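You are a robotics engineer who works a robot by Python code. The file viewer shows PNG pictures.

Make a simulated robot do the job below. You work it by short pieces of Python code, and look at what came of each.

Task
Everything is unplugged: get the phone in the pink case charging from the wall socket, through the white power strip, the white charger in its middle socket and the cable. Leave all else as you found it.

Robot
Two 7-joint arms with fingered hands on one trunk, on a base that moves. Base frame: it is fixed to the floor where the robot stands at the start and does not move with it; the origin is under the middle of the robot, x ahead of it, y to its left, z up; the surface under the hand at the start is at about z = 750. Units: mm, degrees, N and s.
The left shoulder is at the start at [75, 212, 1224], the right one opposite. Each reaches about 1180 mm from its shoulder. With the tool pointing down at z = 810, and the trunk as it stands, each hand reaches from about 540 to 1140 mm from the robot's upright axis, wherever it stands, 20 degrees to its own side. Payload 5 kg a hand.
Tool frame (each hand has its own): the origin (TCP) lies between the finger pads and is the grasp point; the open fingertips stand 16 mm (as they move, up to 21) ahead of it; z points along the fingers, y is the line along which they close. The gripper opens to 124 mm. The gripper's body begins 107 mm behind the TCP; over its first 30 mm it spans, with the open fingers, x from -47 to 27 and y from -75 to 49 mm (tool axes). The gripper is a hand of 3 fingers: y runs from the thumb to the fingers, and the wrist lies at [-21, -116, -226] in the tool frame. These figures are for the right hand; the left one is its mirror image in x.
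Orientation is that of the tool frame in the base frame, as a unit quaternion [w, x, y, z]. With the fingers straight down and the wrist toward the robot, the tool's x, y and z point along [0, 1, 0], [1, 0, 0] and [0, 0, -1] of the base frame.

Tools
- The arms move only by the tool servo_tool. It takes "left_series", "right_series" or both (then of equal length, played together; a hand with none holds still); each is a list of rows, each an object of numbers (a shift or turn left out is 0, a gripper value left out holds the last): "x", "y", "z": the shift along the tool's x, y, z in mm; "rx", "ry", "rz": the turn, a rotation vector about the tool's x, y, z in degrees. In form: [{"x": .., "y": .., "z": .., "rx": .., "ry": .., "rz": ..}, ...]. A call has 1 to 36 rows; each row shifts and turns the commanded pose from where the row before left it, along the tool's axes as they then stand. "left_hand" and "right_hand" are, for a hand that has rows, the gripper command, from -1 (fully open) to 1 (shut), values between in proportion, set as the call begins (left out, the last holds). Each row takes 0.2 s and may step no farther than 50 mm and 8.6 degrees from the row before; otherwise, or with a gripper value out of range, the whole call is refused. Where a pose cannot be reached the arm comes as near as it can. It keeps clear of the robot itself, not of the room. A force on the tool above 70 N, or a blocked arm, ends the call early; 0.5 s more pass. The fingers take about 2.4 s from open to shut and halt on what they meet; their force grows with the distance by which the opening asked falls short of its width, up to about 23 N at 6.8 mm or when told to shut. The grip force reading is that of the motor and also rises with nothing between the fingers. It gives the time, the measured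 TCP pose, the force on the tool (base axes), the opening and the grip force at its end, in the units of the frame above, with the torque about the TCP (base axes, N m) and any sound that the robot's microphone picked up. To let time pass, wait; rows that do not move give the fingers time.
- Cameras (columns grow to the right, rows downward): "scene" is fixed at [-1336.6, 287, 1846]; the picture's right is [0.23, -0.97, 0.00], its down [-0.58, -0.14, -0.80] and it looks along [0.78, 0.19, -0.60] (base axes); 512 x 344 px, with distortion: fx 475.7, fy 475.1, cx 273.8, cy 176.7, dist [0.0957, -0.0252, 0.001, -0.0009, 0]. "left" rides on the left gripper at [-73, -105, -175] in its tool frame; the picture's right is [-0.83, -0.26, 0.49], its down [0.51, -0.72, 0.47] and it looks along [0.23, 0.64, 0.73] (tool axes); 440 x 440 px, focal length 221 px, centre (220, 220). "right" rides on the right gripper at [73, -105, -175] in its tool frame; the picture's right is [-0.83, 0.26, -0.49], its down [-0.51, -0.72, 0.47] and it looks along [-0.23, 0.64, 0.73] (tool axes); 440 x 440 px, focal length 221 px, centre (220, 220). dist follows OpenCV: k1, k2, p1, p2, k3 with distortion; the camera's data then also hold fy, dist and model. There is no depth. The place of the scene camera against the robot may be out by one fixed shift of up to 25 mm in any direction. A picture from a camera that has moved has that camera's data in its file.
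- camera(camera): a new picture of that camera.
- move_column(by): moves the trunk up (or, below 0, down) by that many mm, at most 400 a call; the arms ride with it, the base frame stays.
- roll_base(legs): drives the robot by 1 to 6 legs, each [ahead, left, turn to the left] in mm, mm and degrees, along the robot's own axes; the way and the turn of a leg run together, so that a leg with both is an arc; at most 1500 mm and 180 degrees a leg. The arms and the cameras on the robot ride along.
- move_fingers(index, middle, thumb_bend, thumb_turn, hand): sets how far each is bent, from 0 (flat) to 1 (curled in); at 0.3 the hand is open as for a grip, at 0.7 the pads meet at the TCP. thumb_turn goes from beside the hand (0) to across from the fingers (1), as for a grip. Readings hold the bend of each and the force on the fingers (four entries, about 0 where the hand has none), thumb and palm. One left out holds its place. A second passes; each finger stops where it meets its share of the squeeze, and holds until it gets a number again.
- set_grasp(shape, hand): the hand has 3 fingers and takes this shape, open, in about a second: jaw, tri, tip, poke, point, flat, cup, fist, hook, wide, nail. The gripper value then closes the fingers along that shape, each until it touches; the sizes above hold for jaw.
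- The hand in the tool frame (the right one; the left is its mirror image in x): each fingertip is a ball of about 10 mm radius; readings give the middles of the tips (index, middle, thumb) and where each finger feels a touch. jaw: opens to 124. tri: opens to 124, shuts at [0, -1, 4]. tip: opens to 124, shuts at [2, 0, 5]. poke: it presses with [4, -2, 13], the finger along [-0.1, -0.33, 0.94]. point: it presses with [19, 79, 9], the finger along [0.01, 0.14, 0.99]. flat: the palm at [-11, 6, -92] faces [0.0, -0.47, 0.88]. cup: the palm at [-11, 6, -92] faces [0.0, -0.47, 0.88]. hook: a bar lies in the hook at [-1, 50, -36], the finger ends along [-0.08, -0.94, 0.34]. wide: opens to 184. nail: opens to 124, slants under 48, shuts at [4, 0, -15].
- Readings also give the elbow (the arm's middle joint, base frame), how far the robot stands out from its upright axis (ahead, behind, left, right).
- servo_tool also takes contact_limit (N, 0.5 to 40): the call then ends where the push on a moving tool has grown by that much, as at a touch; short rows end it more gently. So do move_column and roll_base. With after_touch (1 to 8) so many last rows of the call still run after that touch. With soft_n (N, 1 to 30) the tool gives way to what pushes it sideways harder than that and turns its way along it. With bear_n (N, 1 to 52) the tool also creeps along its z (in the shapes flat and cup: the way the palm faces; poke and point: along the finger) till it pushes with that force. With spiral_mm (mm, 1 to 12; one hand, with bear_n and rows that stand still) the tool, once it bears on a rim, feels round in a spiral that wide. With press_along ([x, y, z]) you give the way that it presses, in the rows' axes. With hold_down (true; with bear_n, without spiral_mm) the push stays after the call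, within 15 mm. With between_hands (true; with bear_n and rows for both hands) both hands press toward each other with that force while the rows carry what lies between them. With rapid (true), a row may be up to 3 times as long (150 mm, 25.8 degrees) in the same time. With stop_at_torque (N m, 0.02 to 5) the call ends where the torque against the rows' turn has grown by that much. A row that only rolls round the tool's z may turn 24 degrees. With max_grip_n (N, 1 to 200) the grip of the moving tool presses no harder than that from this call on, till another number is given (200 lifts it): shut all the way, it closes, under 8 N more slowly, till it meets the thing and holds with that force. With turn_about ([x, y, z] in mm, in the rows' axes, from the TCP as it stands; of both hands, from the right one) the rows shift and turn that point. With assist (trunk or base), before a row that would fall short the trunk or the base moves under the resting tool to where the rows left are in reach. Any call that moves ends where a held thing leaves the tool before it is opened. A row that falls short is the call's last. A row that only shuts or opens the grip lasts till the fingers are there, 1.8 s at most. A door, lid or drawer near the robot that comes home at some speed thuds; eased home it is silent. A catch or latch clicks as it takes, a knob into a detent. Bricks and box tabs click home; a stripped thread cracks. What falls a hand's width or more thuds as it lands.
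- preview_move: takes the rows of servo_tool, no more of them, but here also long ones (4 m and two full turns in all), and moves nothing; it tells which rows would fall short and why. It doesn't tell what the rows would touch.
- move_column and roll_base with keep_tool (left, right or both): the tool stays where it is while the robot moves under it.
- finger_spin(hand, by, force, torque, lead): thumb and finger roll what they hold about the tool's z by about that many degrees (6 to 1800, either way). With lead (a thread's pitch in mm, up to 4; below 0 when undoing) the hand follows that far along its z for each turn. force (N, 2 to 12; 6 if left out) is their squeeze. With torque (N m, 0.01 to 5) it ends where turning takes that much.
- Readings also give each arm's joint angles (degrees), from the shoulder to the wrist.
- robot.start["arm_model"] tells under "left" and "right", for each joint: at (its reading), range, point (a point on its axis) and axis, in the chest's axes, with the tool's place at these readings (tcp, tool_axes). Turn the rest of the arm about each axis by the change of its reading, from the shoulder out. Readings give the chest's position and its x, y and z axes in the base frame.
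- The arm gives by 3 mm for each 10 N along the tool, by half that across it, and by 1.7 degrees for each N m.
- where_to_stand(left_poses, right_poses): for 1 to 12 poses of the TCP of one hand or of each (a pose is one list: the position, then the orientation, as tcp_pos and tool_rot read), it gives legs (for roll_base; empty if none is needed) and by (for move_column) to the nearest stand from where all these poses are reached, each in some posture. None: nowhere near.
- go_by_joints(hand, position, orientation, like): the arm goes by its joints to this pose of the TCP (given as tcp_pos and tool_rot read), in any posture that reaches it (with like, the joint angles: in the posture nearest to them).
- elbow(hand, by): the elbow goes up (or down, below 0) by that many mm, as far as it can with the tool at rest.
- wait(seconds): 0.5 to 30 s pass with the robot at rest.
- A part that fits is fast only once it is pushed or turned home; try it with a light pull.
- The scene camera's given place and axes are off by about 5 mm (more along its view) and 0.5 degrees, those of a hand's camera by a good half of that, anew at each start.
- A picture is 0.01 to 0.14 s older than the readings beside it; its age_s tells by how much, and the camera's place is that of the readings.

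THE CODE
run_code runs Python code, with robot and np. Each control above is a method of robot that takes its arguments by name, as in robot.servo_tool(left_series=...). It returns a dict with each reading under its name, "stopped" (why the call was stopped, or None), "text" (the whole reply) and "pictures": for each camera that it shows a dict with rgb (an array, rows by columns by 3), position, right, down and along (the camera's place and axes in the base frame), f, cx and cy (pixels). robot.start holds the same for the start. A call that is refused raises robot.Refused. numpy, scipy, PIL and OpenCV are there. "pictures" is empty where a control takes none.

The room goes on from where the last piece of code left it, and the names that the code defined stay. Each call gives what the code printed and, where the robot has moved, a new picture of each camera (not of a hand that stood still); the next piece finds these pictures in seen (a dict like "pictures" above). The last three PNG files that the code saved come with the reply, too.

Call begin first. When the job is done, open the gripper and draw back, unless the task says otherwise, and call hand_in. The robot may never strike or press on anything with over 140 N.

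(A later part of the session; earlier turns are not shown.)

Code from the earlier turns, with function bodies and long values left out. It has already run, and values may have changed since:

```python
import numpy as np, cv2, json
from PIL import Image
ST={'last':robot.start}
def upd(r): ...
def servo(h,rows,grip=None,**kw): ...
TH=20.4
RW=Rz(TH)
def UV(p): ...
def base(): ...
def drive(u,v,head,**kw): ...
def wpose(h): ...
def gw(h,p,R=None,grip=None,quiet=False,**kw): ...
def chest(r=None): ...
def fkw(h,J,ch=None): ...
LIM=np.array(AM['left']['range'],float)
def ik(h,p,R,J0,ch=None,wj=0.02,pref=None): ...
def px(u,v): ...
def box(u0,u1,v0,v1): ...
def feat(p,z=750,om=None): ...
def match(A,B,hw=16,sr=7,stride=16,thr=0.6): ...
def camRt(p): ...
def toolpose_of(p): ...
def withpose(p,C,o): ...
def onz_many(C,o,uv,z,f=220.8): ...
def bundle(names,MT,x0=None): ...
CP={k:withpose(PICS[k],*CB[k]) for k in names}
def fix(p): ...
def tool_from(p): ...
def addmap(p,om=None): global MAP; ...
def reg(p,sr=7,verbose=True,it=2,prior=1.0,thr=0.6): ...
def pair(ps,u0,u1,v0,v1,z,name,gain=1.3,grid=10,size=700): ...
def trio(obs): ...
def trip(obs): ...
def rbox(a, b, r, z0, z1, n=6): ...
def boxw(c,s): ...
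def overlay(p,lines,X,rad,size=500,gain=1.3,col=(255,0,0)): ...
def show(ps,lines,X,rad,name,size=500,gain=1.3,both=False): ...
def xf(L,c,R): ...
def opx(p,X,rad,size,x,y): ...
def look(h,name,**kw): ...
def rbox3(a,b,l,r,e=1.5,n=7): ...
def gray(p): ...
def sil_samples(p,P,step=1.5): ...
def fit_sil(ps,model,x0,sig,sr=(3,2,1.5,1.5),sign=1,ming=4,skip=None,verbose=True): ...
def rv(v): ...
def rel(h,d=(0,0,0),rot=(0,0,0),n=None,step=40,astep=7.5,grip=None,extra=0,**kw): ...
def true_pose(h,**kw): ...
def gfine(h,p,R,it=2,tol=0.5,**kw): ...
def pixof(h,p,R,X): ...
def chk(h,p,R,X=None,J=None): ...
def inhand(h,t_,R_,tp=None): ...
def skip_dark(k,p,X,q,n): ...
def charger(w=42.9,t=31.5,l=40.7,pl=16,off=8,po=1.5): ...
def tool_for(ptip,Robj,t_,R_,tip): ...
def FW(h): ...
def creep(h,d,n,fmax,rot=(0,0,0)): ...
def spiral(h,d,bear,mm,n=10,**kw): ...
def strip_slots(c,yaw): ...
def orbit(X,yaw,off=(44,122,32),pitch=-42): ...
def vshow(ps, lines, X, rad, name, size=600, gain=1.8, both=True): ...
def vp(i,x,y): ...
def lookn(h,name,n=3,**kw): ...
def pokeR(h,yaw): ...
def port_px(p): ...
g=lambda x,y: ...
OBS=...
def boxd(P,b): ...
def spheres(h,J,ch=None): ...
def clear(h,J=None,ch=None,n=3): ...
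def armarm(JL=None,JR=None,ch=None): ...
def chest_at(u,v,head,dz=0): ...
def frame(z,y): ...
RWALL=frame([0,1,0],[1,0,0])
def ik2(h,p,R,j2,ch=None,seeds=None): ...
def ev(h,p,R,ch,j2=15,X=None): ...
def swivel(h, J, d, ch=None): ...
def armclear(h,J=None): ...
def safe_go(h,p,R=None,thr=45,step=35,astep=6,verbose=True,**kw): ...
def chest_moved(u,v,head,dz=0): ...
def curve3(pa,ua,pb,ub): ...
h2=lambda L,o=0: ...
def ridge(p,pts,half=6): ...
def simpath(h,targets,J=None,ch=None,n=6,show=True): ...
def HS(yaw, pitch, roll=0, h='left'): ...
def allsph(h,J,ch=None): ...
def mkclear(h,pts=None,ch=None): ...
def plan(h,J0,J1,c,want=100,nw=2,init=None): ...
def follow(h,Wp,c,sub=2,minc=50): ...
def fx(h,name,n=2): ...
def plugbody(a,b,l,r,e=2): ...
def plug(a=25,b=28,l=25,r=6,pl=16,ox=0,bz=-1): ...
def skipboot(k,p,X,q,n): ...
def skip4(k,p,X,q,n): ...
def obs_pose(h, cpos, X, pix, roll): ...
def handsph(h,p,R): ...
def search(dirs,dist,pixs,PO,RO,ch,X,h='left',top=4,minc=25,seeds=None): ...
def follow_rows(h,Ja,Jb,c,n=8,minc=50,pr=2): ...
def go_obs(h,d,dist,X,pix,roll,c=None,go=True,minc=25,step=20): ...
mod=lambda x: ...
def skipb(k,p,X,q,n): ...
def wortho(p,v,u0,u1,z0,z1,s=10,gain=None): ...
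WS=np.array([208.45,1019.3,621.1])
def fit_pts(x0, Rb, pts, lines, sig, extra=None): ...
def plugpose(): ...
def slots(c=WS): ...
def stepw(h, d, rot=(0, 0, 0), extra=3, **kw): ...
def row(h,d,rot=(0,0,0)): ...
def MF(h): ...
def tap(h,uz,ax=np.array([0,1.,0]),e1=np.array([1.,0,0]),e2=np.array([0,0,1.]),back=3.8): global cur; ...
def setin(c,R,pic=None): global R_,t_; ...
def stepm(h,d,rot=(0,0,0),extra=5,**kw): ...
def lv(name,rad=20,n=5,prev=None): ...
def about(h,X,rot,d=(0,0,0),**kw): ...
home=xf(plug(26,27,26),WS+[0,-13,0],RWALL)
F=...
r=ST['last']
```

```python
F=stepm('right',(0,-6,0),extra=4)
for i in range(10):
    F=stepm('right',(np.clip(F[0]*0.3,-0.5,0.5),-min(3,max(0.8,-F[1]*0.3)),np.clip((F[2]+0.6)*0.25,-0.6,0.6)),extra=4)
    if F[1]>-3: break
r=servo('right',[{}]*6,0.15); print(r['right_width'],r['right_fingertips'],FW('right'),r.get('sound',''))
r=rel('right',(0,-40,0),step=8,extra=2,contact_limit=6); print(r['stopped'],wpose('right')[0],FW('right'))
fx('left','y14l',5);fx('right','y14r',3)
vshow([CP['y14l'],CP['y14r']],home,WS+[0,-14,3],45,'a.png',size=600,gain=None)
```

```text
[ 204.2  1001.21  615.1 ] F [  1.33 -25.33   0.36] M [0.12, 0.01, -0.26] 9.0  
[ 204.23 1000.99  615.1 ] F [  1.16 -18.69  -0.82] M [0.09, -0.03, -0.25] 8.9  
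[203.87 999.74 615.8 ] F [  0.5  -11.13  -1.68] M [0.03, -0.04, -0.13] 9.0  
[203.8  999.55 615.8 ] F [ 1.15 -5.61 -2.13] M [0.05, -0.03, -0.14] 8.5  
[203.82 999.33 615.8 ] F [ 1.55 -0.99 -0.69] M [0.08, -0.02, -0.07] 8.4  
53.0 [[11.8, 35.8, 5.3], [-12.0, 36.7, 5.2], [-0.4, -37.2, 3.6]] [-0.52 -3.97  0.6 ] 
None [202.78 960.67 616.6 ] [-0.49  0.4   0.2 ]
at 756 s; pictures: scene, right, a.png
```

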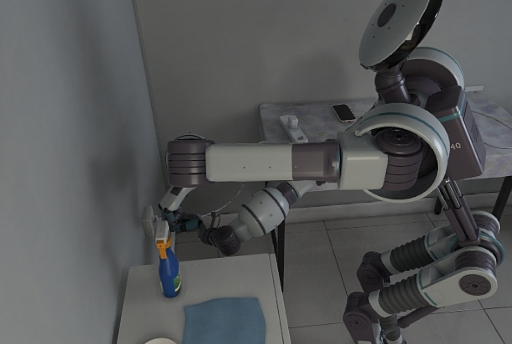

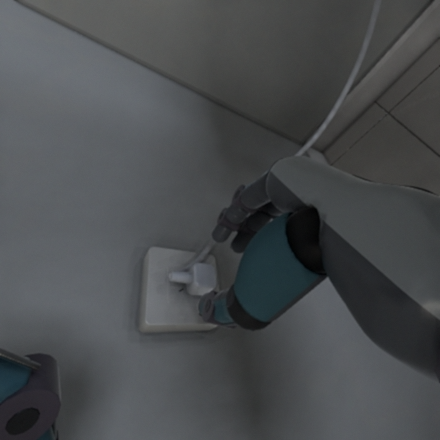

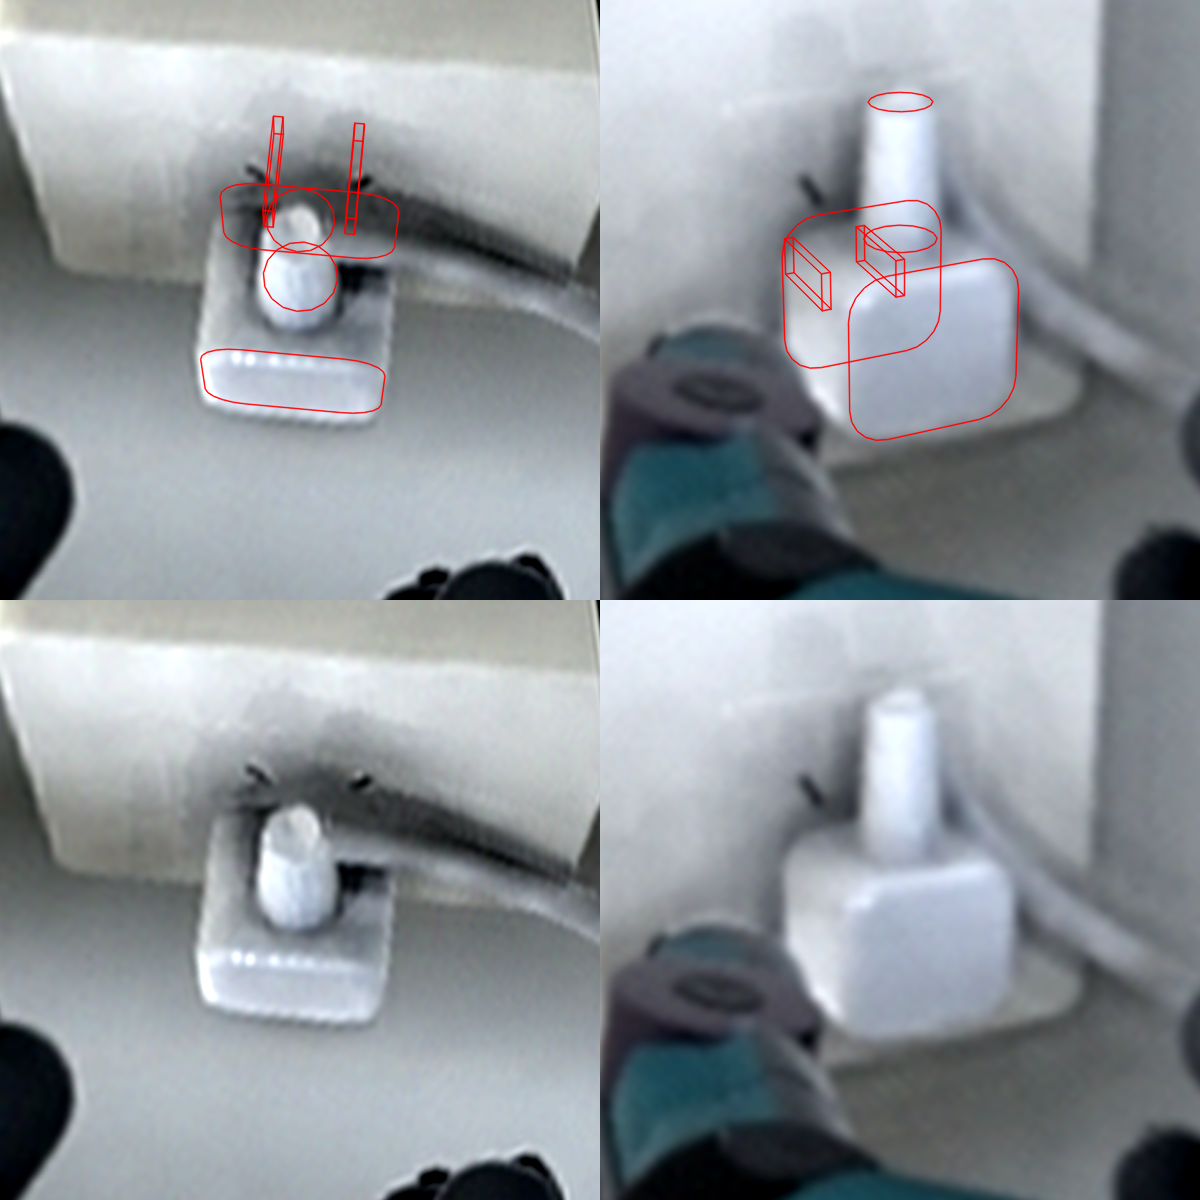

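```python
r=gw('right',(205,955,619),rv([0,12,0])@RWALL,step=5,astep=3)
r=servo('right',[{}]*8,0.97); print(r['right_width'],r['right_fingertips'],r['right_finger forces'])
tips=np.array(r['right_fingertips']); print(tips.mean(0))
p,R=wpose('right'); print(p+tips@R.T)
```

```text
right uvz [204.83 955.85 619.8 ] F [ 0.27 -0.42  0.2 ] M [0.03, 0.02, 0.03] w 52.2 g 0.0 stop: None
    err [-0.17  0.85  0.8 ] [ 0.1  -0.47  0.09] J [67.8, 8.6, -80.0, 63.5, 129.3, 66.2, 29.8] elbow [271.29 373.46 808.  ]
0.1 [[12.0, 4.7, 4.2], [-14.1, 2.0, 4.0], [0.7, -5.0, 2.5]] [0.0, 0.1, 0.0, 0.1, 0.0, 0.0]
[-0.47  0.57  3.57]
[[212.04 959.96 630.61]
 [204.13 959.81 605.59]
 [200.26 958.28 621.5 ]]
at 762 s; pictures: scene, right
```

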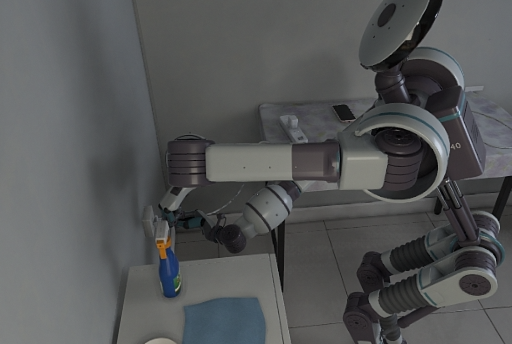

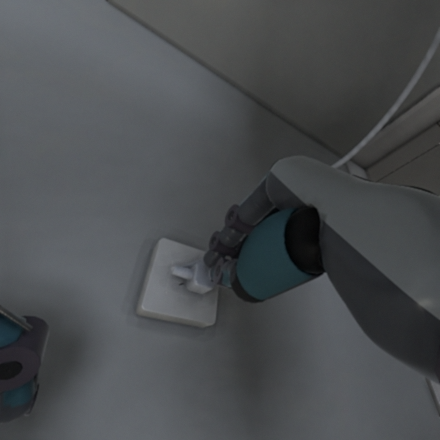

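```python
r=rel('right',(2.4,16,2.2),step=5,extra=3,contact_limit=4); print(r['stopped'],wpose('right')[0],FW('right'))
for i in range(8):
    F=stepm('right',(0,1.5,0),extra=3)
    if F[1]<-3: break
r=ST['last']; print(r['right_fingertips'],r['right_finger forces'],r['right_touch'])
fx('left','y15l',4);fx('right','y15r',3)
vshow([CP['y15l'],CP['y15r']],home,WS+[0,-24,3],45,'a.png',size=600,gain=None,both=False)
```

```text
None [206.93 970.11 621.5 ] [ 0.46 -0.49  0.9 ]
[207.69 971.86 622.9 ] F [ 0.43 -0.25 -0.14] M [0.01, -0.03, 0.0] 0.1  
[209.06 974.12 621.9 ] F [ 0.09  0.01 -0.15] M [-0.03, 0.0, 0.01] 0.1  
[208.7  973.72 621.3 ] F [0.09 0.3  0.1 ] M [-0.03, 0.0, 0.0] 0.1  
[208.61 976.64 621.8 ] F [ 0.39 -1.5  -0.03] M [0.02, -0.01, 0.0] 0.1  
[208.78 976.79 621.7 ] F [ 0.59 -5.16  0.08] M [0.03, -0.0, -0.07] 0.1  
Traceback (most recent call last):
  File "code136", line 5, in <module>
    r=ST['last']; print(r['right_fingertips'],r['right_finger forces'],r['right_touch'])
                                                                       ~^^^^^^^^^^^^^^^
KeyError: 'right_touch'
at 768 s; pictures: scene, right
```

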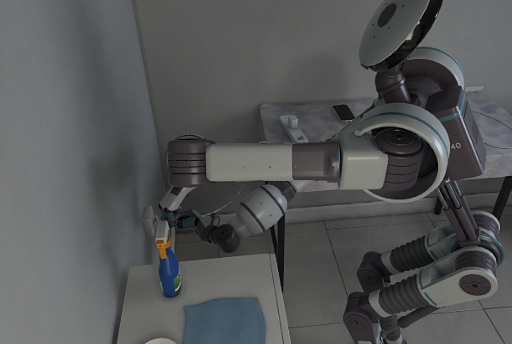

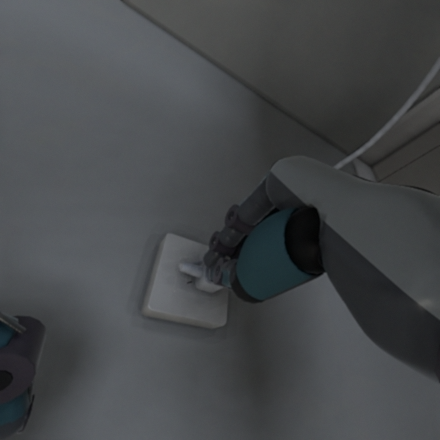

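```python
r=ST['last']; print(r['right_fingertips'],r['right_finger forces'],r.get('right_touch'))
fx('left','y15l',4);fx('right','y15r',3)
vshow([CP['y15l'],CP['y15r']],home,WS+[0,-24,3],45,'a.png',size=600,gain=None,both=False)
for i in range(4):
    F=stepm('right',(0,1.5,0),extra=3); print('    ',ST['last']['right_fingertips'],ST['last']['right_finger forces'])
    if F[1]<-15: break
fx('left','y16l',4);fx('right','y16r',3)
vshow([CP['y16l'],CP['y16r']],home,WS+[0,-24,3],45,'b.png',size=600,gain=None,both=False)
```

```text
[[11.1, 3.5, 5.0], [-13.5, 2.4, 3.9], [-0.2, -5.2, 2.1]] [0.0, 0.0, 0.1, 0.0, 0.1, 0.1] None
[210.5  976.26 622.5 ] F [ 0.44 -9.05  0.5 ] M [0.04, -0.0, -0.09] 0.1  
     [[11.0, 3.0, 3.5], [-13.5, 2.4, 3.9], [-0.2, -5.2, 2.1]] [0.0, 0.0, 0.1, 0.0, 0.0, 0.0]
[210.63 976.31 622.4 ] F [  0.68 -12.35   0.55] M [0.09, -0.0, -0.1] 0.1  
     [[11.0, 3.0, 3.5], [-13.5, 2.4, 3.9], [-0.2, -5.2, 2.1]] [0.0, 0.0, 0.0, 0.0, 0.0, 0.1]
[210.75 976.37 622.4 ] F [  0.38 -15.14   1.4 ] M [0.1, -0.01, -0.11] 0.1  
     [[11.0, 3.0, 3.5], [-13.5, 2.4, 3.9], [-0.2, -5.2, 2.1]] [23.6, 0.0, 0.1, 0.1, 0.0, 0.0]
at 770 s; pictures: scene, a.png, b.png
```

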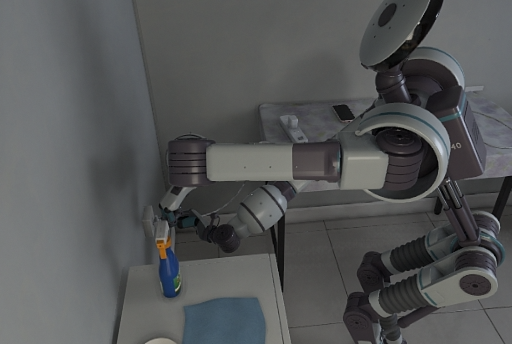

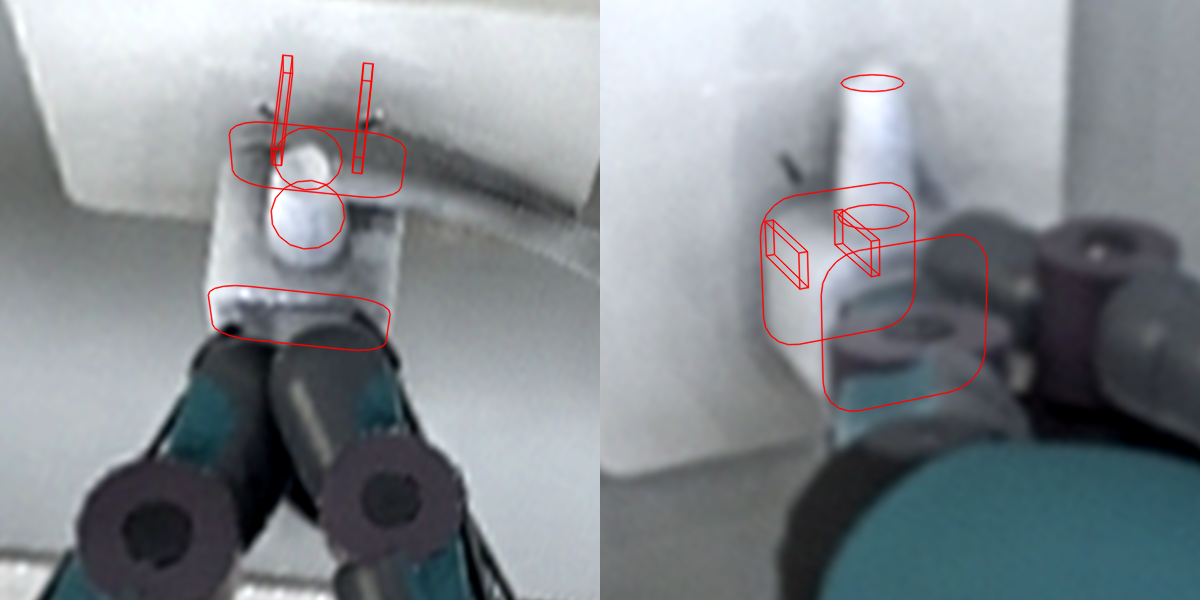

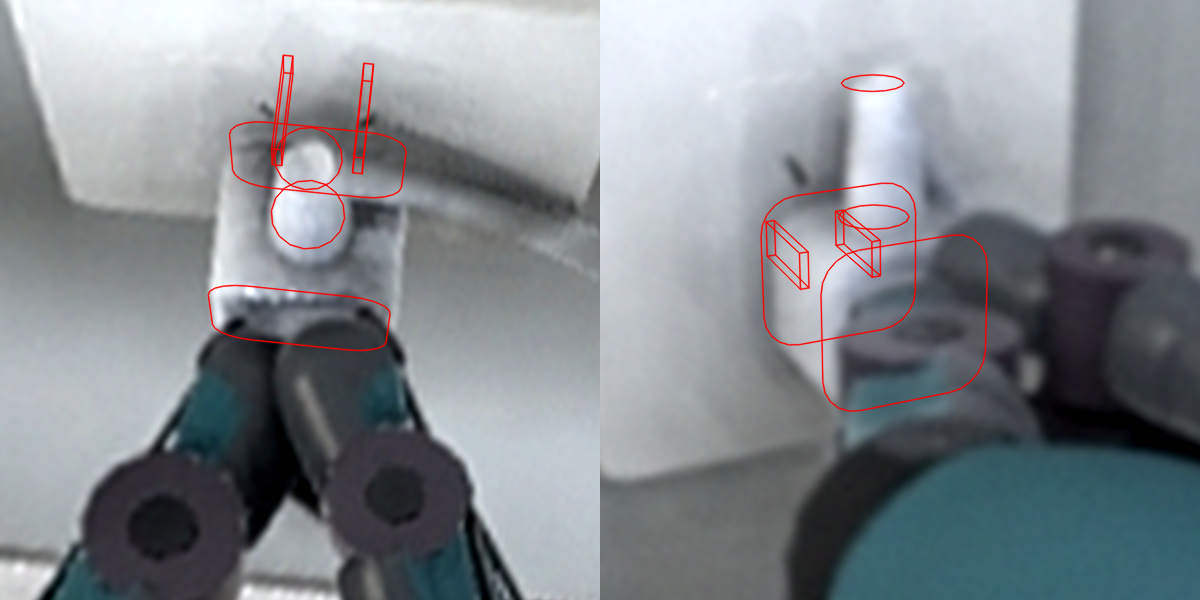

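```python
F=stepm('right',(0,-9,0),extra=3)
F=stepm('right',(-4.5,0,-5),extra=3)
F=stepm('right',(0,3,0),extra=3)
for i in range(14):
    F=stepm('right',(0,1.5,0),extra=3); print('    ',ST['last']['right_fingertips'],ST['last']['right_finger forces'])
    if F[1]<-37 or np.hypot(F[0],F[2])>8: break
fx('left','y17l',4);fx('right','y17r',3)
vshow([CP['y17l'],CP['y17r']],home,WS+[0,-24,3],45,'b.png',size=600,gain=None,both=False)
```

```text
[208.41 972.66 623.6 ] F [-0.11  0.14 -0.11] M [0.02, -0.02, 0.0] 0.1  
[205.44 973.55 617.8 ] F [0.18 0.28 0.21] M [0.03, 0.01, -0.03] 0.1  
[204.11 975.43 616.9 ] F [ 0.43 -1.87 -0.3 ] M [0.04, 0.01, -0.02] 0.1  
[204.37 975.55 616.9 ] F [-0.47 -4.82  0.07] M [0.04, 0.0, -0.03] 0.1  
     [[11.9, 3.6, 4.5], [-13.5, 2.4, 3.9], [-0.2, -5.2, 2.1]] [0.0, 0.0, 0.0, 0.0, 0.0, 0.0]
[204.4  975.64 617.  ] F [-0.14 -9.66 -0.03] M [0.06, -0.01, -0.05] 0.1  
     [[11.3, 3.8, 4.2], [-13.5, 2.4, 3.9], [-0.2, -5.2, 2.1]] [0.0, 0.0, 0.0, 0.1, 0.0, 0.1]
[204.53 975.7  616.8 ] F [ -0.65 -12.72   1.21] M [0.09, -0.0, -0.02] 0.1  
     [[11.3, 3.8, 4.2], [-13.3, 2.3, 2.9], [-0.2, -5.2, 2.1]] [0.1, 0.1, 0.1, 0.0, 0.0, 0.1]
[204.4  975.64 616.8 ] F [  0.17 -14.9    0.  ] M [0.08, 0.0, -0.05] 0.1  
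     [[11.3, 3.8, 4.2], [-13.1, 1.8, 3.9], [-0.2, -5.2, 2.1]] [0.0, 0.1, 0.0, 0.0, 0.1, 0.0]
[205.95 975.49 615.9 ] F [  0.4  -17.48   1.29] M [0.13, -0.02, -0.06] 0.1  
     [[11.3, 3.8, 4.2], [-12.9, 2.6, 2.9], [-0.2, -5.2, 2.1]] [25.5, 0.0, 0.0, 0.0, 0.0, 0.0]
[206.18 975.83 615.5 ] F [ -1.   -20.99   0.48] M [0.13, -0.0, -0.03] 0.1  
     [[11.3, 3.8, 4.2], [-12.9, 2.6, 2.9], [-0.2, -5.2, 2.1]] [26.7, 0.0, 0.0, 0.0, 0.0, 0.0]
[205.   977.55 614.8 ] F [  0.23 -21.37   0.52] M [0.14, 0.02, -0.06] 0.1  
     [[11.3, 3.8, 4.2], [-12.9, 2.6, 2.9], [-0.2, -5.2, 2.1]] [28.6, 0.1, 0.0, 0.0, 0.0, 0.0]
[204.89 977.81 614.7 ] F [  0.   -23.38   1.31] M [0.17, 0.02, -0.09] 0.1  
     [[11.3, 3.8, 4.2], [-12.9, 2.6, 2.9], [-0.2, -5.2, 2.1]] [30.1, 0.0, 0.0, 0.0, 0.0, 0.0]
[205.02 977.87 614.8 ] F [  0.1  -26.62   2.23] M [0.13, 0.01, -0.08] 0.1  
     [[11.3, 3.8, 4.2], [-12.9, 2.6, 2.9], [-0.2, -5.2, 2.1]] [31.9, 0.1, 0.0, 0.0, 0.0, 0.0]
[204.99 978.09 615.1 ] F [ -0.2  -29.65   2.99] M [0.24, 0.02, -0.05] 0.1  
     [[11.3, 3.8, 4.2], [-12.9, 2.6, 2.9], [-0.2, -5.2, 2.1]] [33.3, 0.0, 0.0, 0.1, 0.1, 0.1]
[205.7  979.43 616.2 ] F [ -0.93 -33.53   2.06] M [0.17, -0.01, -0.03] 0.1  
     [[11.3, 3.8, 4.2], [-12.9, 2.6, 2.9], [0.3, -6.3, 2.4]] [34.8, 0.0, 0.0, 0.1, 0.1, 0.1]
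[205.83 979.48 616.1 ] F [ -1.72 -36.78   3.65] M [0.28, -0.03, -0.07] 0.1  
     [[11.3, 3.8, 4.2], [-12.9, 2.6, 2.9], [0.3, -6.3, 2.4]] [35.5, 0.0, 0.0, 0.0, 37.3, 0.0]
[205.83 979.48 616.2 ] F [ -0.87 -38.83   2.15] M [0.27, 0.02, -0.08] 0.1  
     [[11.3, 3.8, 4.2], [-12.9, 2.6, 2.9], [0.3, -6.3, 2.4]] [37.2, 0.1, 0.0, 0.1, 38.3, 0.0]
at 785 s; pictures: scene, right, b.png
```

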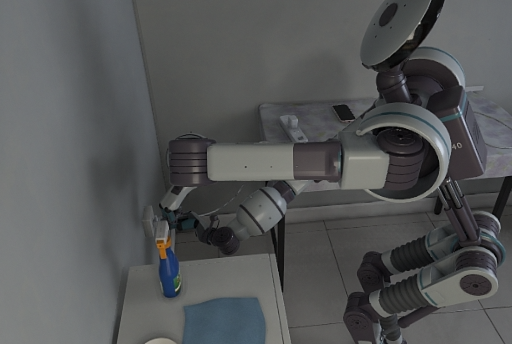

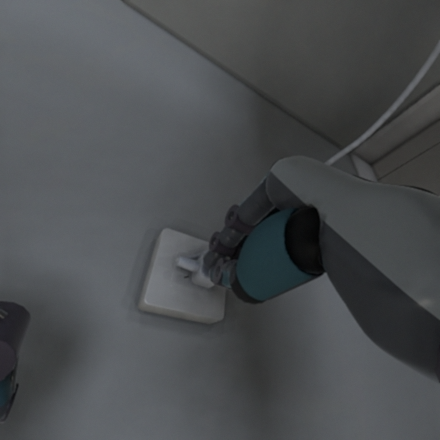

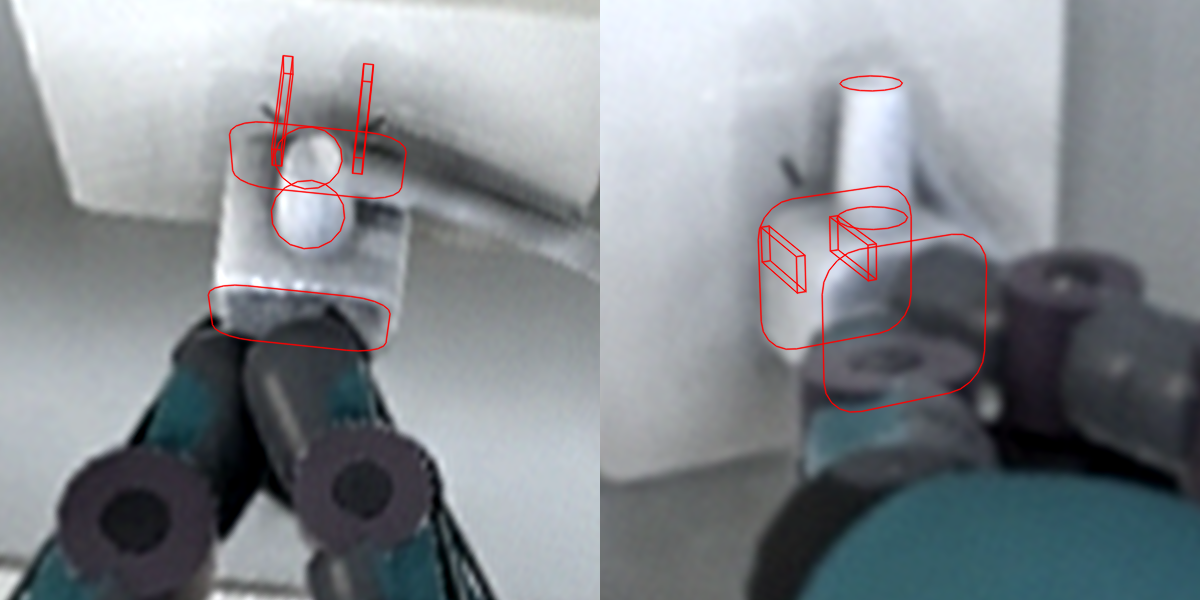

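```python
F=stepm('right',(0,-10,0),extra=2)
F=stepm('right',(0,-12,0),extra=2)
r=rel('right',(0,-45,0),step=12,extra=2)
fx('left','y18l',6);fx('right','y18r',4)
vshow([CP['y14l'],CP['y18l'],CP['y18r']],home,WS+[0,-14,3],40,'a.png',size=500,gain=None)
r=ST['last']; print(r['left_joint angles'],r['right_joint angles'],base(),r['trunk travel left (down, up)'])
print(OBS)
```

```text
[205.67 979.33 616.2 ] F [  0.93 -18.76   1.08] M [0.1, 0.05, -0.1] 0.1  
[204.58 972.69 615.9 ] F [-0.   -0.47 -0.19] M [0.02, -0.02, -0.01] 0.1  
[121.6, 25.2, -122.6, 90.2, 68.6, -87.1, 150.9] [66.8, 10.6, -81.0, 67.4, 129.3, 68.2, 29.6] [-177.2  108.6   81.3] [-381.0, 182.0]
{'table': ([300, -555, 660], [840, 562, 752]), 'flap': ([245, 535, 600], [320, 620, 745]), 'leg': ([315, 515, 0], [365, 560, 700]), 'cab': ([-1100, 595, 0], [-165, 1050, 812]), 'bottle': ([-315, 865, 800], [-205, 950, 1075]), 'lwall': ([-2000, 1045, 0], [900, 1200, 2500]), 'bwall': ([842, -2000, 0], [1000, 1200, 2500]), 'floor': ([-3000, -3000, -100], [3000, 3000, 0])}
at 788 s; hardest press of base, trunk or arm so far: 65 N; pictures: scene, right, left, a.png
```

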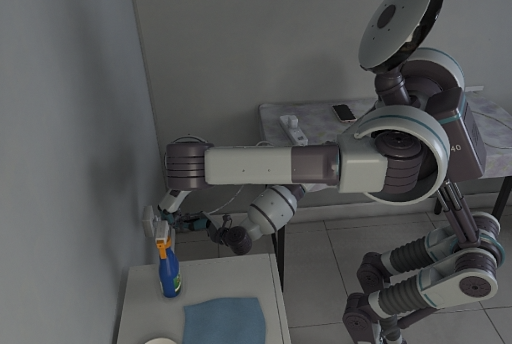

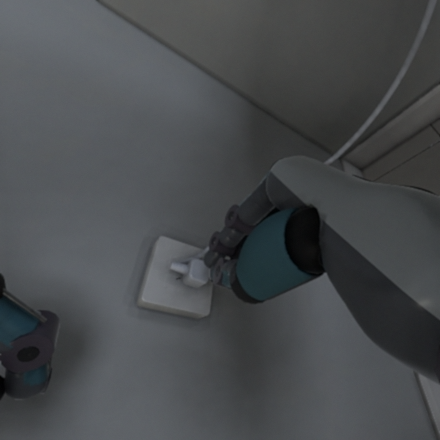

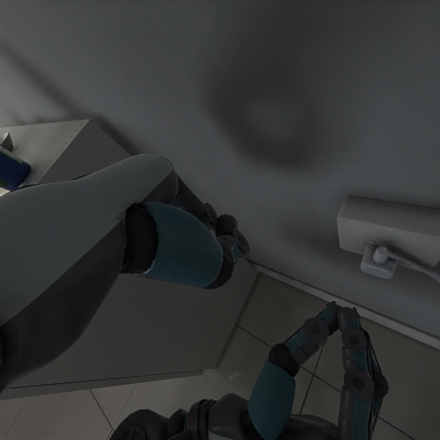

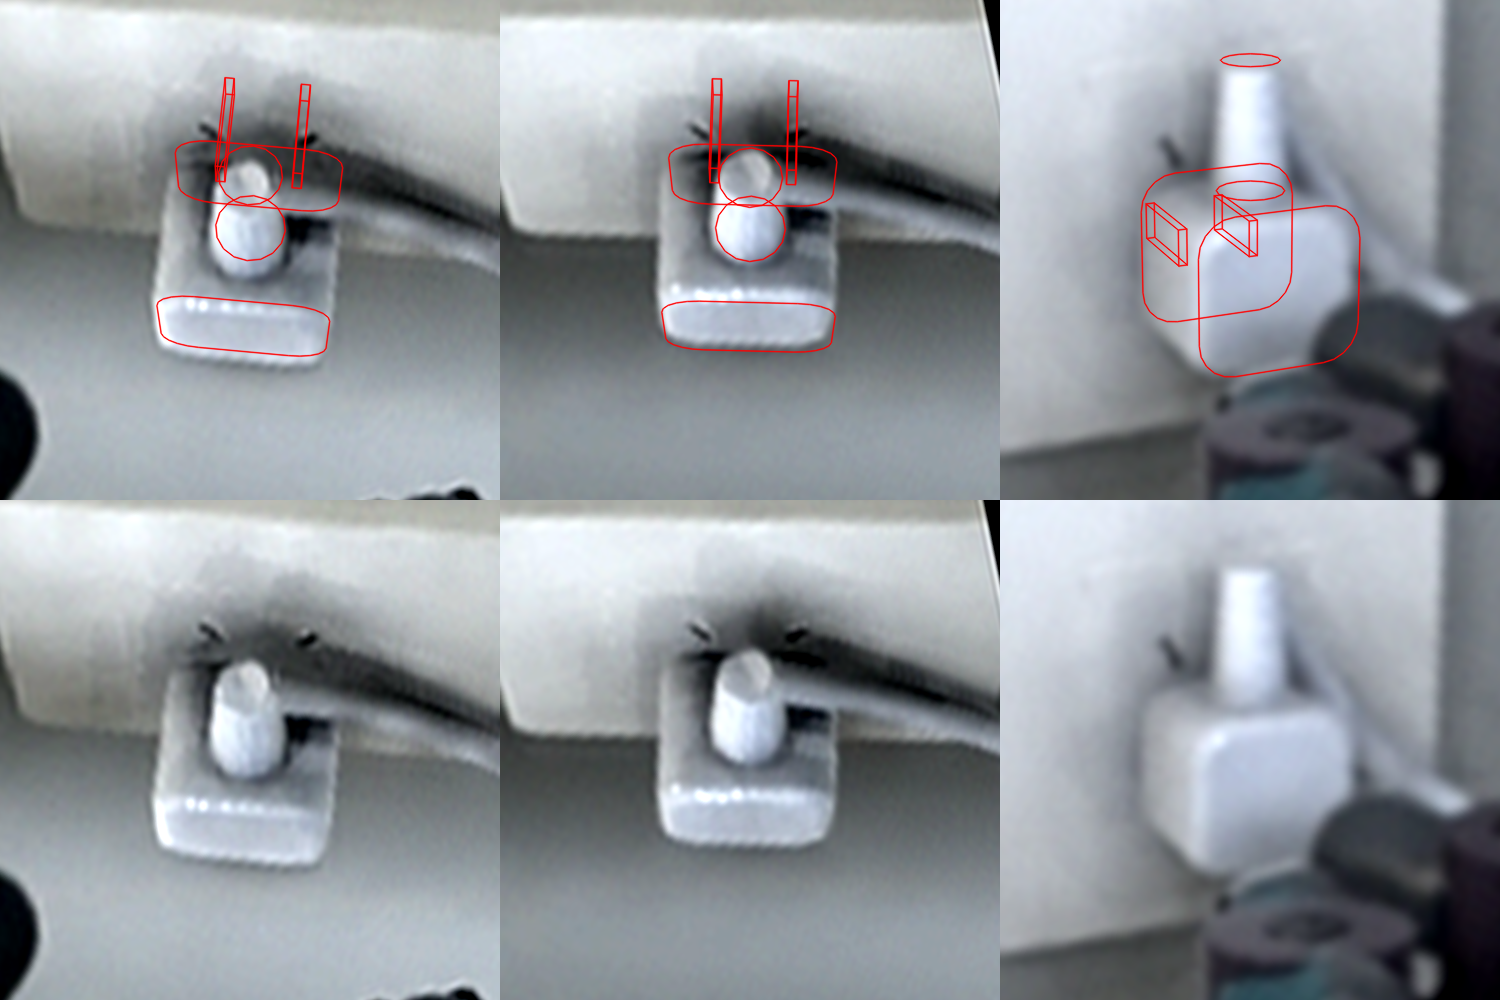

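```python
r=ST['last']; print(r['text'])
for h in ('left','right'):
    print(h,wpose(h)[0],UV(r[h+'_elbow']),clear(h,n=4))
print(armarm())
print(UV(chest()[0]),RW.T@chest()[1])
s=seen['scene']['rgb']; Image.fromarray(np.clip(cv2.resize(s[80:280,130:430].astype(np.float32),None,fx=4,fy=4,interpolation=cv2.INTER_CUBIC)*1.6,0,255).astype(np.uint8)).save('a.png')
```

```text
clock: 787.9
left_tcp_pos: [-233.6, 898.5, 710.9]
left_tool_rot: [0.023, -0.575, 0.818, 0.0]
left_ft_force: [0.6, -0.4, -0.2]
left_mean force: [-0.18, 0.01, -0.26]
left_moment: [-0.01, 0.0, 0.01]
left_width: 0.0
left_gripper_force: 0.0
left_shape: fist
left_bend: [1.0, 1.0, 0.85, 0.83]
left_finger forces: [0.0, 0.0, 0.1, 0.0, 0.0, 0.1]
left_fingertips: [[-7.2, -5.8, -70.7], [13.1, -8.4, -69.3], [-26.1, 20.2, -23.1]]
left_joint angles: [121.6, 25.2, -122.6, 90.2, 68.6, -87.1, 150.9]
left_elbow: [-483.8, 688.5, 1172.0]
right_tcp_pos: [-145.6, 944.6, 620.3]
right_tool_rot: [0.62, -0.457, -0.538, -0.343]
right_ft_force: [-0.1, 0.3, 0.0]
right_mean force: [-0.17, -0.01, -0.2]
right_moment: [-0.03, 0.01, 0.0]
right_width: 0.1
right_gripper_force: 23.4
right_shape: tri
right_bend: [0.71, 0.72, 0.72, 1.0]
right_finger forces: [0.0, 0.1, 0.0, 0.0, 0.0, 0.1]
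right_fingertips: [[11.3, 3.8, 4.2], [-12.9, 2.6, 2.9], [0.4, -5.6, 2.2]]
right_joint angles: [66.8, 10.6, -81.0, 67.4, 129.3, 68.2, 29.6]
right_elbow: [141.6, 434.1, 806.1]
right joints allow a turn about the tool's z of: [50.0, -230.0]
the right forearm leant on something, up to 71 N
trunk travel left (down, up): [-381.0, 182.0]
robot x, y, heading: [-177.2, 108.6, 81.3]
stands out: [849.0, 277.0, 490.0, 346.0]
chest position: [-174.5, 174.6, 1197.1]
chest axes: [[0.1314, 0.849, -0.5117], [-0.9888, 0.149, -0.0068], [0.0705, 0.5069, 0.8591]]
hardest press of base, trunk or arm so far: 65 N
left [ 94.24 923.57 710.9 ] [-213.47  813.96 1172.  ] [(26, 'bottle', 'fore'), (90, 'lwall', 'hand'), (209, 'cab', 'hand'), (235, 'flap', 'fore')]
right [192.79 936.11 620.3 ] [284.03 357.52 806.1 ] [(-13, 'table', 'elbow'), (-3, 'flap', 'fore'), (59, 'leg', 'fore'), (180, 'lwall', 'hand')]
(113, 'hand', 'cam')
[-102.7   224.48 1197.1 ] [[ 0.42 -0.87  0.24]
 [ 0.75  0.48  0.45]
 [-0.51 -0.01  0.86]]
at 788 s; hardest press of base, trunk or arm so far: 65 N; pictures: a.png
```

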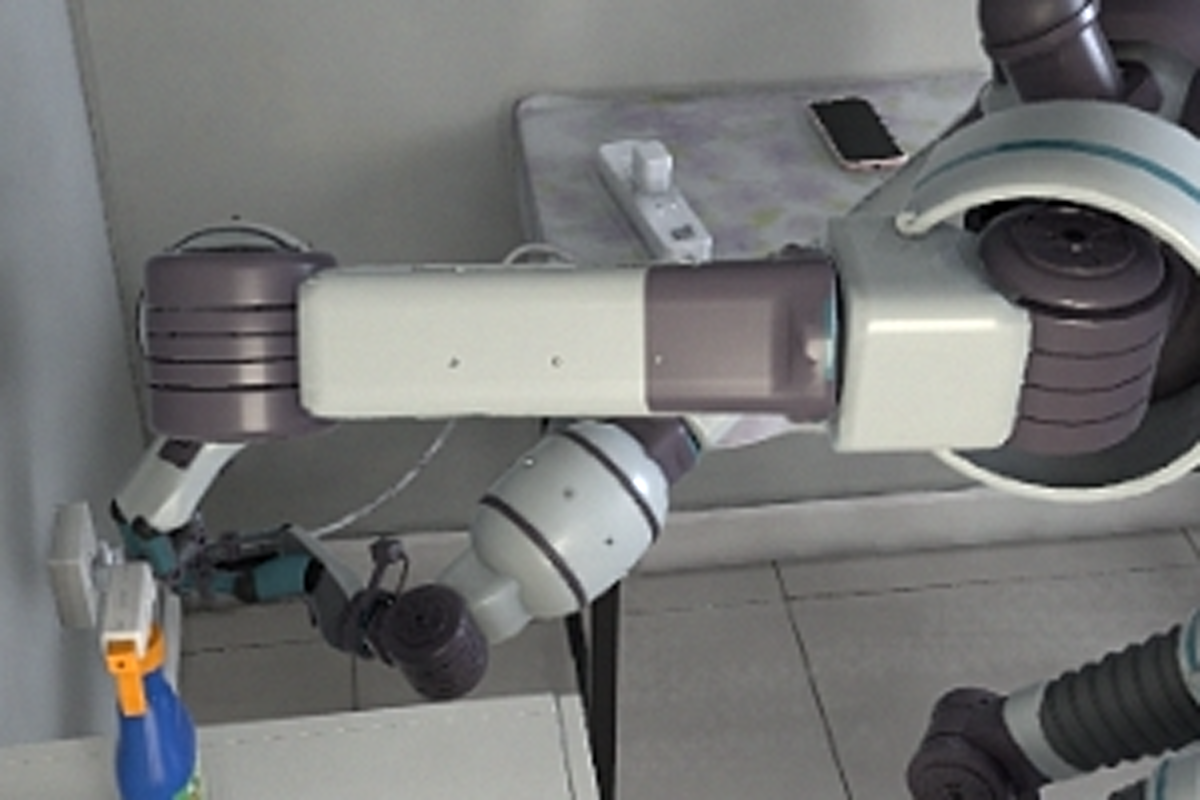

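```python
J=np.array(ST['last']['right_joint angles']); print(LIM)
for d in (-40,-20,20,40,80):
    K=swivel('right',J,d); print(d,K.round(),fkw('right',K)[2][3].round(),clear('right',K))
p,R=wpose('right')
for d,rot in (((0,20,0),(0,0,0)),((-30,0,0),(0,0,0)),((0,0,30),(0,0,0)),((0,0,0),(0,-15,0)),((0,10,40),(0,-15,0))):
    K,e,a=ik('right',p+d,rv(rot)@R,J); print(d,rot,K.round(),fkw('right',K)[2][3].round(),clear('right',K),armarm(JR=K))
```

```text
[[ -66.  170.]
 [ -23.  147.]
 [-147.  147.]
 [   2.  144.]
 [-164.  164.]
 [-115.  115.]
 [-172.  172.]]
-40 [ 57.   7. -63.  67. 117.  59.  23.] [230. 319. 767.] [(0, 'table', 'elbow'), (32, 'flap', 'fore'), (91, 'leg', 'fore')]
-20 [ 62.  10. -73.  67. 123.  64.  26.] [258. 339. 786.] [(-17, 'table', 'elbow'), (12, 'flap', 'fore'), (73, 'leg', 'fore')]
20 [ 71.  11. -89.  67. 135.  72.  33.] [292. 379. 826.] [(-14, 'flap', 'fore'), (-2, 'table', 'fore'), (53, 'leg', 'fore')]
40 [ 75.  11. -96.  67. 140.  75.  36.] [301. 399. 846.] [(-22, 'flap', 'fore'), (7, 'table', 'fore'), (53, 'leg', 'fore')]
80 [  83.    9. -109.   67.  150.   79.   43.] [309. 439. 886.] [(-17, 'flap', 'fore'), (19, 'table', 'fore'), (65, 'leg', 'fore')]
(0, 20, 0) (0, 0, 0) [ 68.   8. -81.  63. 130.  67.  30.] [265. 377. 811.] [(-3, 'table', 'elbow'), (0, 'flap', 'fore'), (62, 'leg', 'fore')] (97, 'hand', 'cam')
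(-30, 0, 0) (0, 0, 0) [ 66.   8. -81.  67. 129.  70.  29.] [259. 366. 802.] [(-7, 'table', 'elbow'), (18, 'flap', 'fore'), (74, 'leg', 'fore')] (113, 'hand', 'cam')
(0, 0, 30) (0, 0, 0) [ 68.  12. -80.  72. 131.  70.  26.] [291. 357. 812.] [(-11, 'table', 'elbow'), (-8, 'flap', 'fore'), (60, 'leg', 'fore')] (94, 'hand', 'cam')
(0, 0, 0) (0, -15, 0) [ 68.   9. -85.  61. 122.  73.  26.] [268. 374. 810.] [(-5, 'table', 'elbow'), (-1, 'flap', 'fore'), (58, 'leg', 'fore')] (129, 'hand', 'cam')
(0, 10, 40) (0, -15, 0) [ 70.  10. -84.  67. 124.  73.  21.] [285. 375. 820.] [(-12, 'flap', 'fore'), (-2, 'table', 'elbow'), (56, 'leg', 'fore')] (95, 'hand', 'cam')
at 788 s; hardest press of base, trunk or arm so far: 65 N; pictures: none, as the robot has not moved
```

```python
r=rel('right',(-45,18,0),step=12,extra=3); print(r['stopped']); 
print([l for l in r['text'].split('\n') if 'leant' in l or 'hardest' in l])
for h in ('left','right'): print(h,wpose(h)[0],UV(r[h+'_elbow']),r[h+'_joint angles'],clear(h,n=3))
print(armarm(),base())
r=upd(robot.wait(seconds=0.5)); print([l for l in r['text'].split('\n') if 'leant' in l or 'hardest' in l])
```

```text
stopped in row 3 (right hand): the arm was blocked (forearm on something outside); the commanded pose is now the measured one
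['the right forearm leant on something, up to 79 N', 'hardest press of base, trunk or arm so far: 72 N']
left [ 98.43 919.35 713.8 ] [-207.11  812.98 1171.8 ] [121.7, 25.2, -122.6, 90.3, 68.6, -87.1, 150.9] [(32, 'bottle', 'fore'), (94, 'lwall', 'hand'), (214, 'cab', 'hand')]
right [193.8  934.24 623.6 ] [278.73 358.74 804.2 ] [66.7, 10.0, -80.6, 67.2, 129.3, 68.2, 28.9] [(-14, 'table', 'elbow'), (0, 'flap', 'fore'), (61, 'leg', 'fore')]
(109, 'hand', 'cam') [-174.2  112.3   81.2]
['the right forearm leant on something, up to 45 N', 'hardest press of base, trunk or arm so far: 72 N']
at 790 s; hardest press of base, trunk or arm so far: 72 N; pictures: scene, left
```

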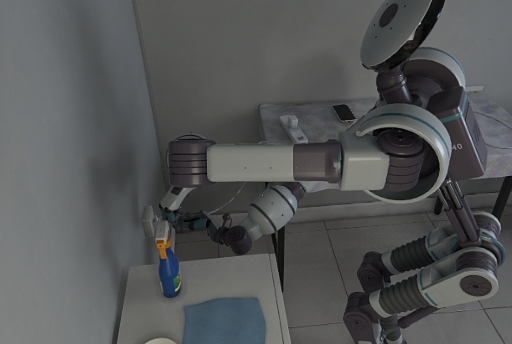

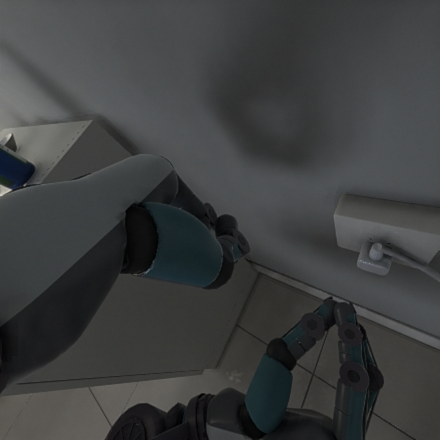

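```python
def lean(r=None):
    r=r or ST['last']; return [l for l in r['text'].split('\n') if 'leant' in l or 'hardest' in l]
r=upd(robot.roll_base(legs=[[-32,18,0]])); print(r['stopped'],lean(),base())
for h in ('left','right'): print(h,wpose(h)[0],UV(r[h+'_elbow']),r[h+'_joint angles'],clear(h,n=3))
r=upd(robot.wait(seconds=0.5)); print(lean())
```

```text
None ['the right forearm leant on something, up to 42 N', 'hardest press of base, trunk or arm so far: 72 N'] [-195.5   84.8   81.6]
left [ 70.87 901.75 710.7 ] [-241.99  794.05 1174.2 ] [121.7, 25.2, -122.6, 90.3, 68.6, -87.1, 150.9] [(33, 'bottle', 'fore'), (112, 'lwall', 'hand'), (186, 'cab', 'hand')]
right [163.55 916.58 620.9 ] [246.42 340.14 804.3 ] [66.6, 9.9, -80.5, 67.1, 129.2, 68.3, 28.7] [(0, 'table', 'elbow'), (33, 'flap', 'fore'), (92, 'leg', 'fore')]
['hardest press of base, trunk or arm so far: 72 N']
at 792 s; hardest press of base, trunk or arm so far: 72 N; pictures: scene, right, left
```

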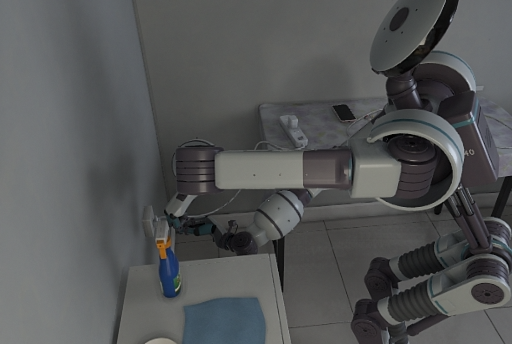

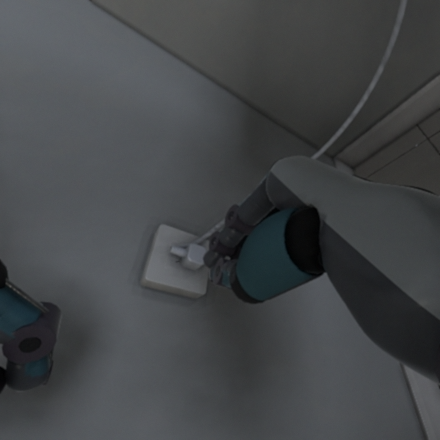

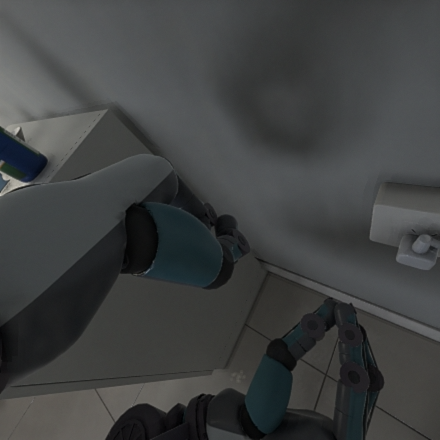

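```python
b=base(); B=UV([b[0],b[1],0])[:2]; hd=b[2]-TH; print(B,hd)
def simdrive(path,n=4):
    b=base(); B=UV([b[0],b[1],0])[:2]; cur_=np.r_[B,b[2]-TH]
    for q in path:
        q=np.array(q,float)
        for k in range(1,n+1):
            x=cur_+(q-cur_)*k/n; ch=chest_moved(*x); out=[]
            for h in ('left','right'):
                P,rr=allsph(h,ST['last'][h+'_joint angles'],ch); out.append(min((int((boxd(P,bx)-rr).min()),kk) for kk,bx in OBS.items()))
            print(x.round(),out)
        cur_=q
simdrive([(B[0]-70,B[1]-120,hd),(B[0]-150,B[1]-500,hd),(-550,-450,hd),(-550,-450,20)])
```

```text
[-153.71  147.53] 61.199999999999996
[-171.  118.   61.] [(54, 'bottle'), (14, 'table')]
[-189.   88.   61.] [(74, 'bottle'), (29, 'table')]
[-206.   58.   61.] [(99, 'bottle'), (44, 'table')]
[-224.   28.   61.] [(105, 'cab'), (60, 'table')]
[-244.  -67.   61.] [(85, 'cab'), (79, 'table')]
[-264. -162.   61.] [(65, 'cab'), (98, 'table')]
[-284. -257.   61.] [(83, 'cab'), (117, 'table')]
[-304. -352.   61.] [(153, 'cab'), (136, 'table')]
[-365. -377.   61.] [(163, 'cab'), (197, 'table')]
[-427. -401.   61.] [(187, 'cab'), (204, 'cab')]
[-488. -426.   61.] [(211, 'cab'), (222, 'cab')]
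[-550. -450.   61.] [(236, 'cab'), (247, 'cab')]
[-550. -450.   51.] [(286, 'cab'), (321, 'cab')]
[-550. -450.   41.] [(276, 'table'), (245, 'table')]
[-550. -450.   30.] [(199, 'table'), (150, 'table')]
[-550. -450.   20.] [(140, 'table'), (76, 'table')]
at 792 s; hardest press of base, trunk or arm so far: 72 N; pictures: none, as the robot has not moved
```

```python
simdrive([(-224,28,hd),(-280,-280,hd),(-280,-280,48),(-600,-200,48),(-600,-200,35)],n=2)
r=drive(-224,28,hd); print(lean())
if not r['stopped']: r=drive(-280,-280,48); print(lean())
if not r['stopped']: r=drive(-600,-200,35); print(lean())
for h in ('left','right'): print(h,wpose(h)[0],UV(r[h+'_elbow']),r[h+'_joint angles'],clear(h,n=3))
```

```text
[-189.   88.   61.] [(74, 'bottle'), (29, 'table')]
[-224.   28.   61.] [(105, 'cab'), (60, 'table')]
[-252. -126.   61.] [(77, 'cab'), (87, 'table')]
[-280. -280.   61.] [(102, 'cab'), (113, 'table')]
[-280. -280.   55.] [(181, 'table'), (95, 'table')]
[-280. -280.   48.] [(133, 'table'), (59, 'table')]
[-440. -240.   48.] [(130, 'cab'), (189, 'flap')]
[-600. -200.   48.] [(55, 'cab'), (97, 'cab')]
[-600. -200.   42.] [(104, 'cab'), (181, 'cab')]
[-600. -200.   35.] [(178, 'cab'), (240, 'table')]
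base [-226.25   26.21] 61.00000000000001 None [850.0, 276.0, 483.0, 346.0]
['hardest press of base, trunk or arm so far: 72 N']
base [-284.85 -284.55] 48.300000000000004 None [850.0, 277.0, 483.0, 346.0]
['hardest press of base, trunk or arm so far: 72 N']
base [-601.19 -193.9 ] 34.9 None [850.0, 277.0, 482.0, 347.0]
['hardest press of base, trunk or arm so far: 72 N']
left [-64.91 385.18 711.8 ] [-391.34  428.06 1173.1 ] [121.7, 25.2, -122.6, 90.3, 68.6, -87.1, 150.9] [(197, 'cab', 'hand'), (271, 'table', 'cam'), (309, 'flap', 'cam')]
right [ 25.47 355.95 620.3 ] [-156.79 -194.66  803.7 ] [66.6, 9.9, -80.5, 67.0, 129.2, 68.3, 28.7] [(293, 'table', 'hand'), (311, 'cab', 'hand'), (349, 'flap', 'hand')]
at 801 s; hardest press of base, trunk or arm so far: 72 N; pictures: scene, right, left
```

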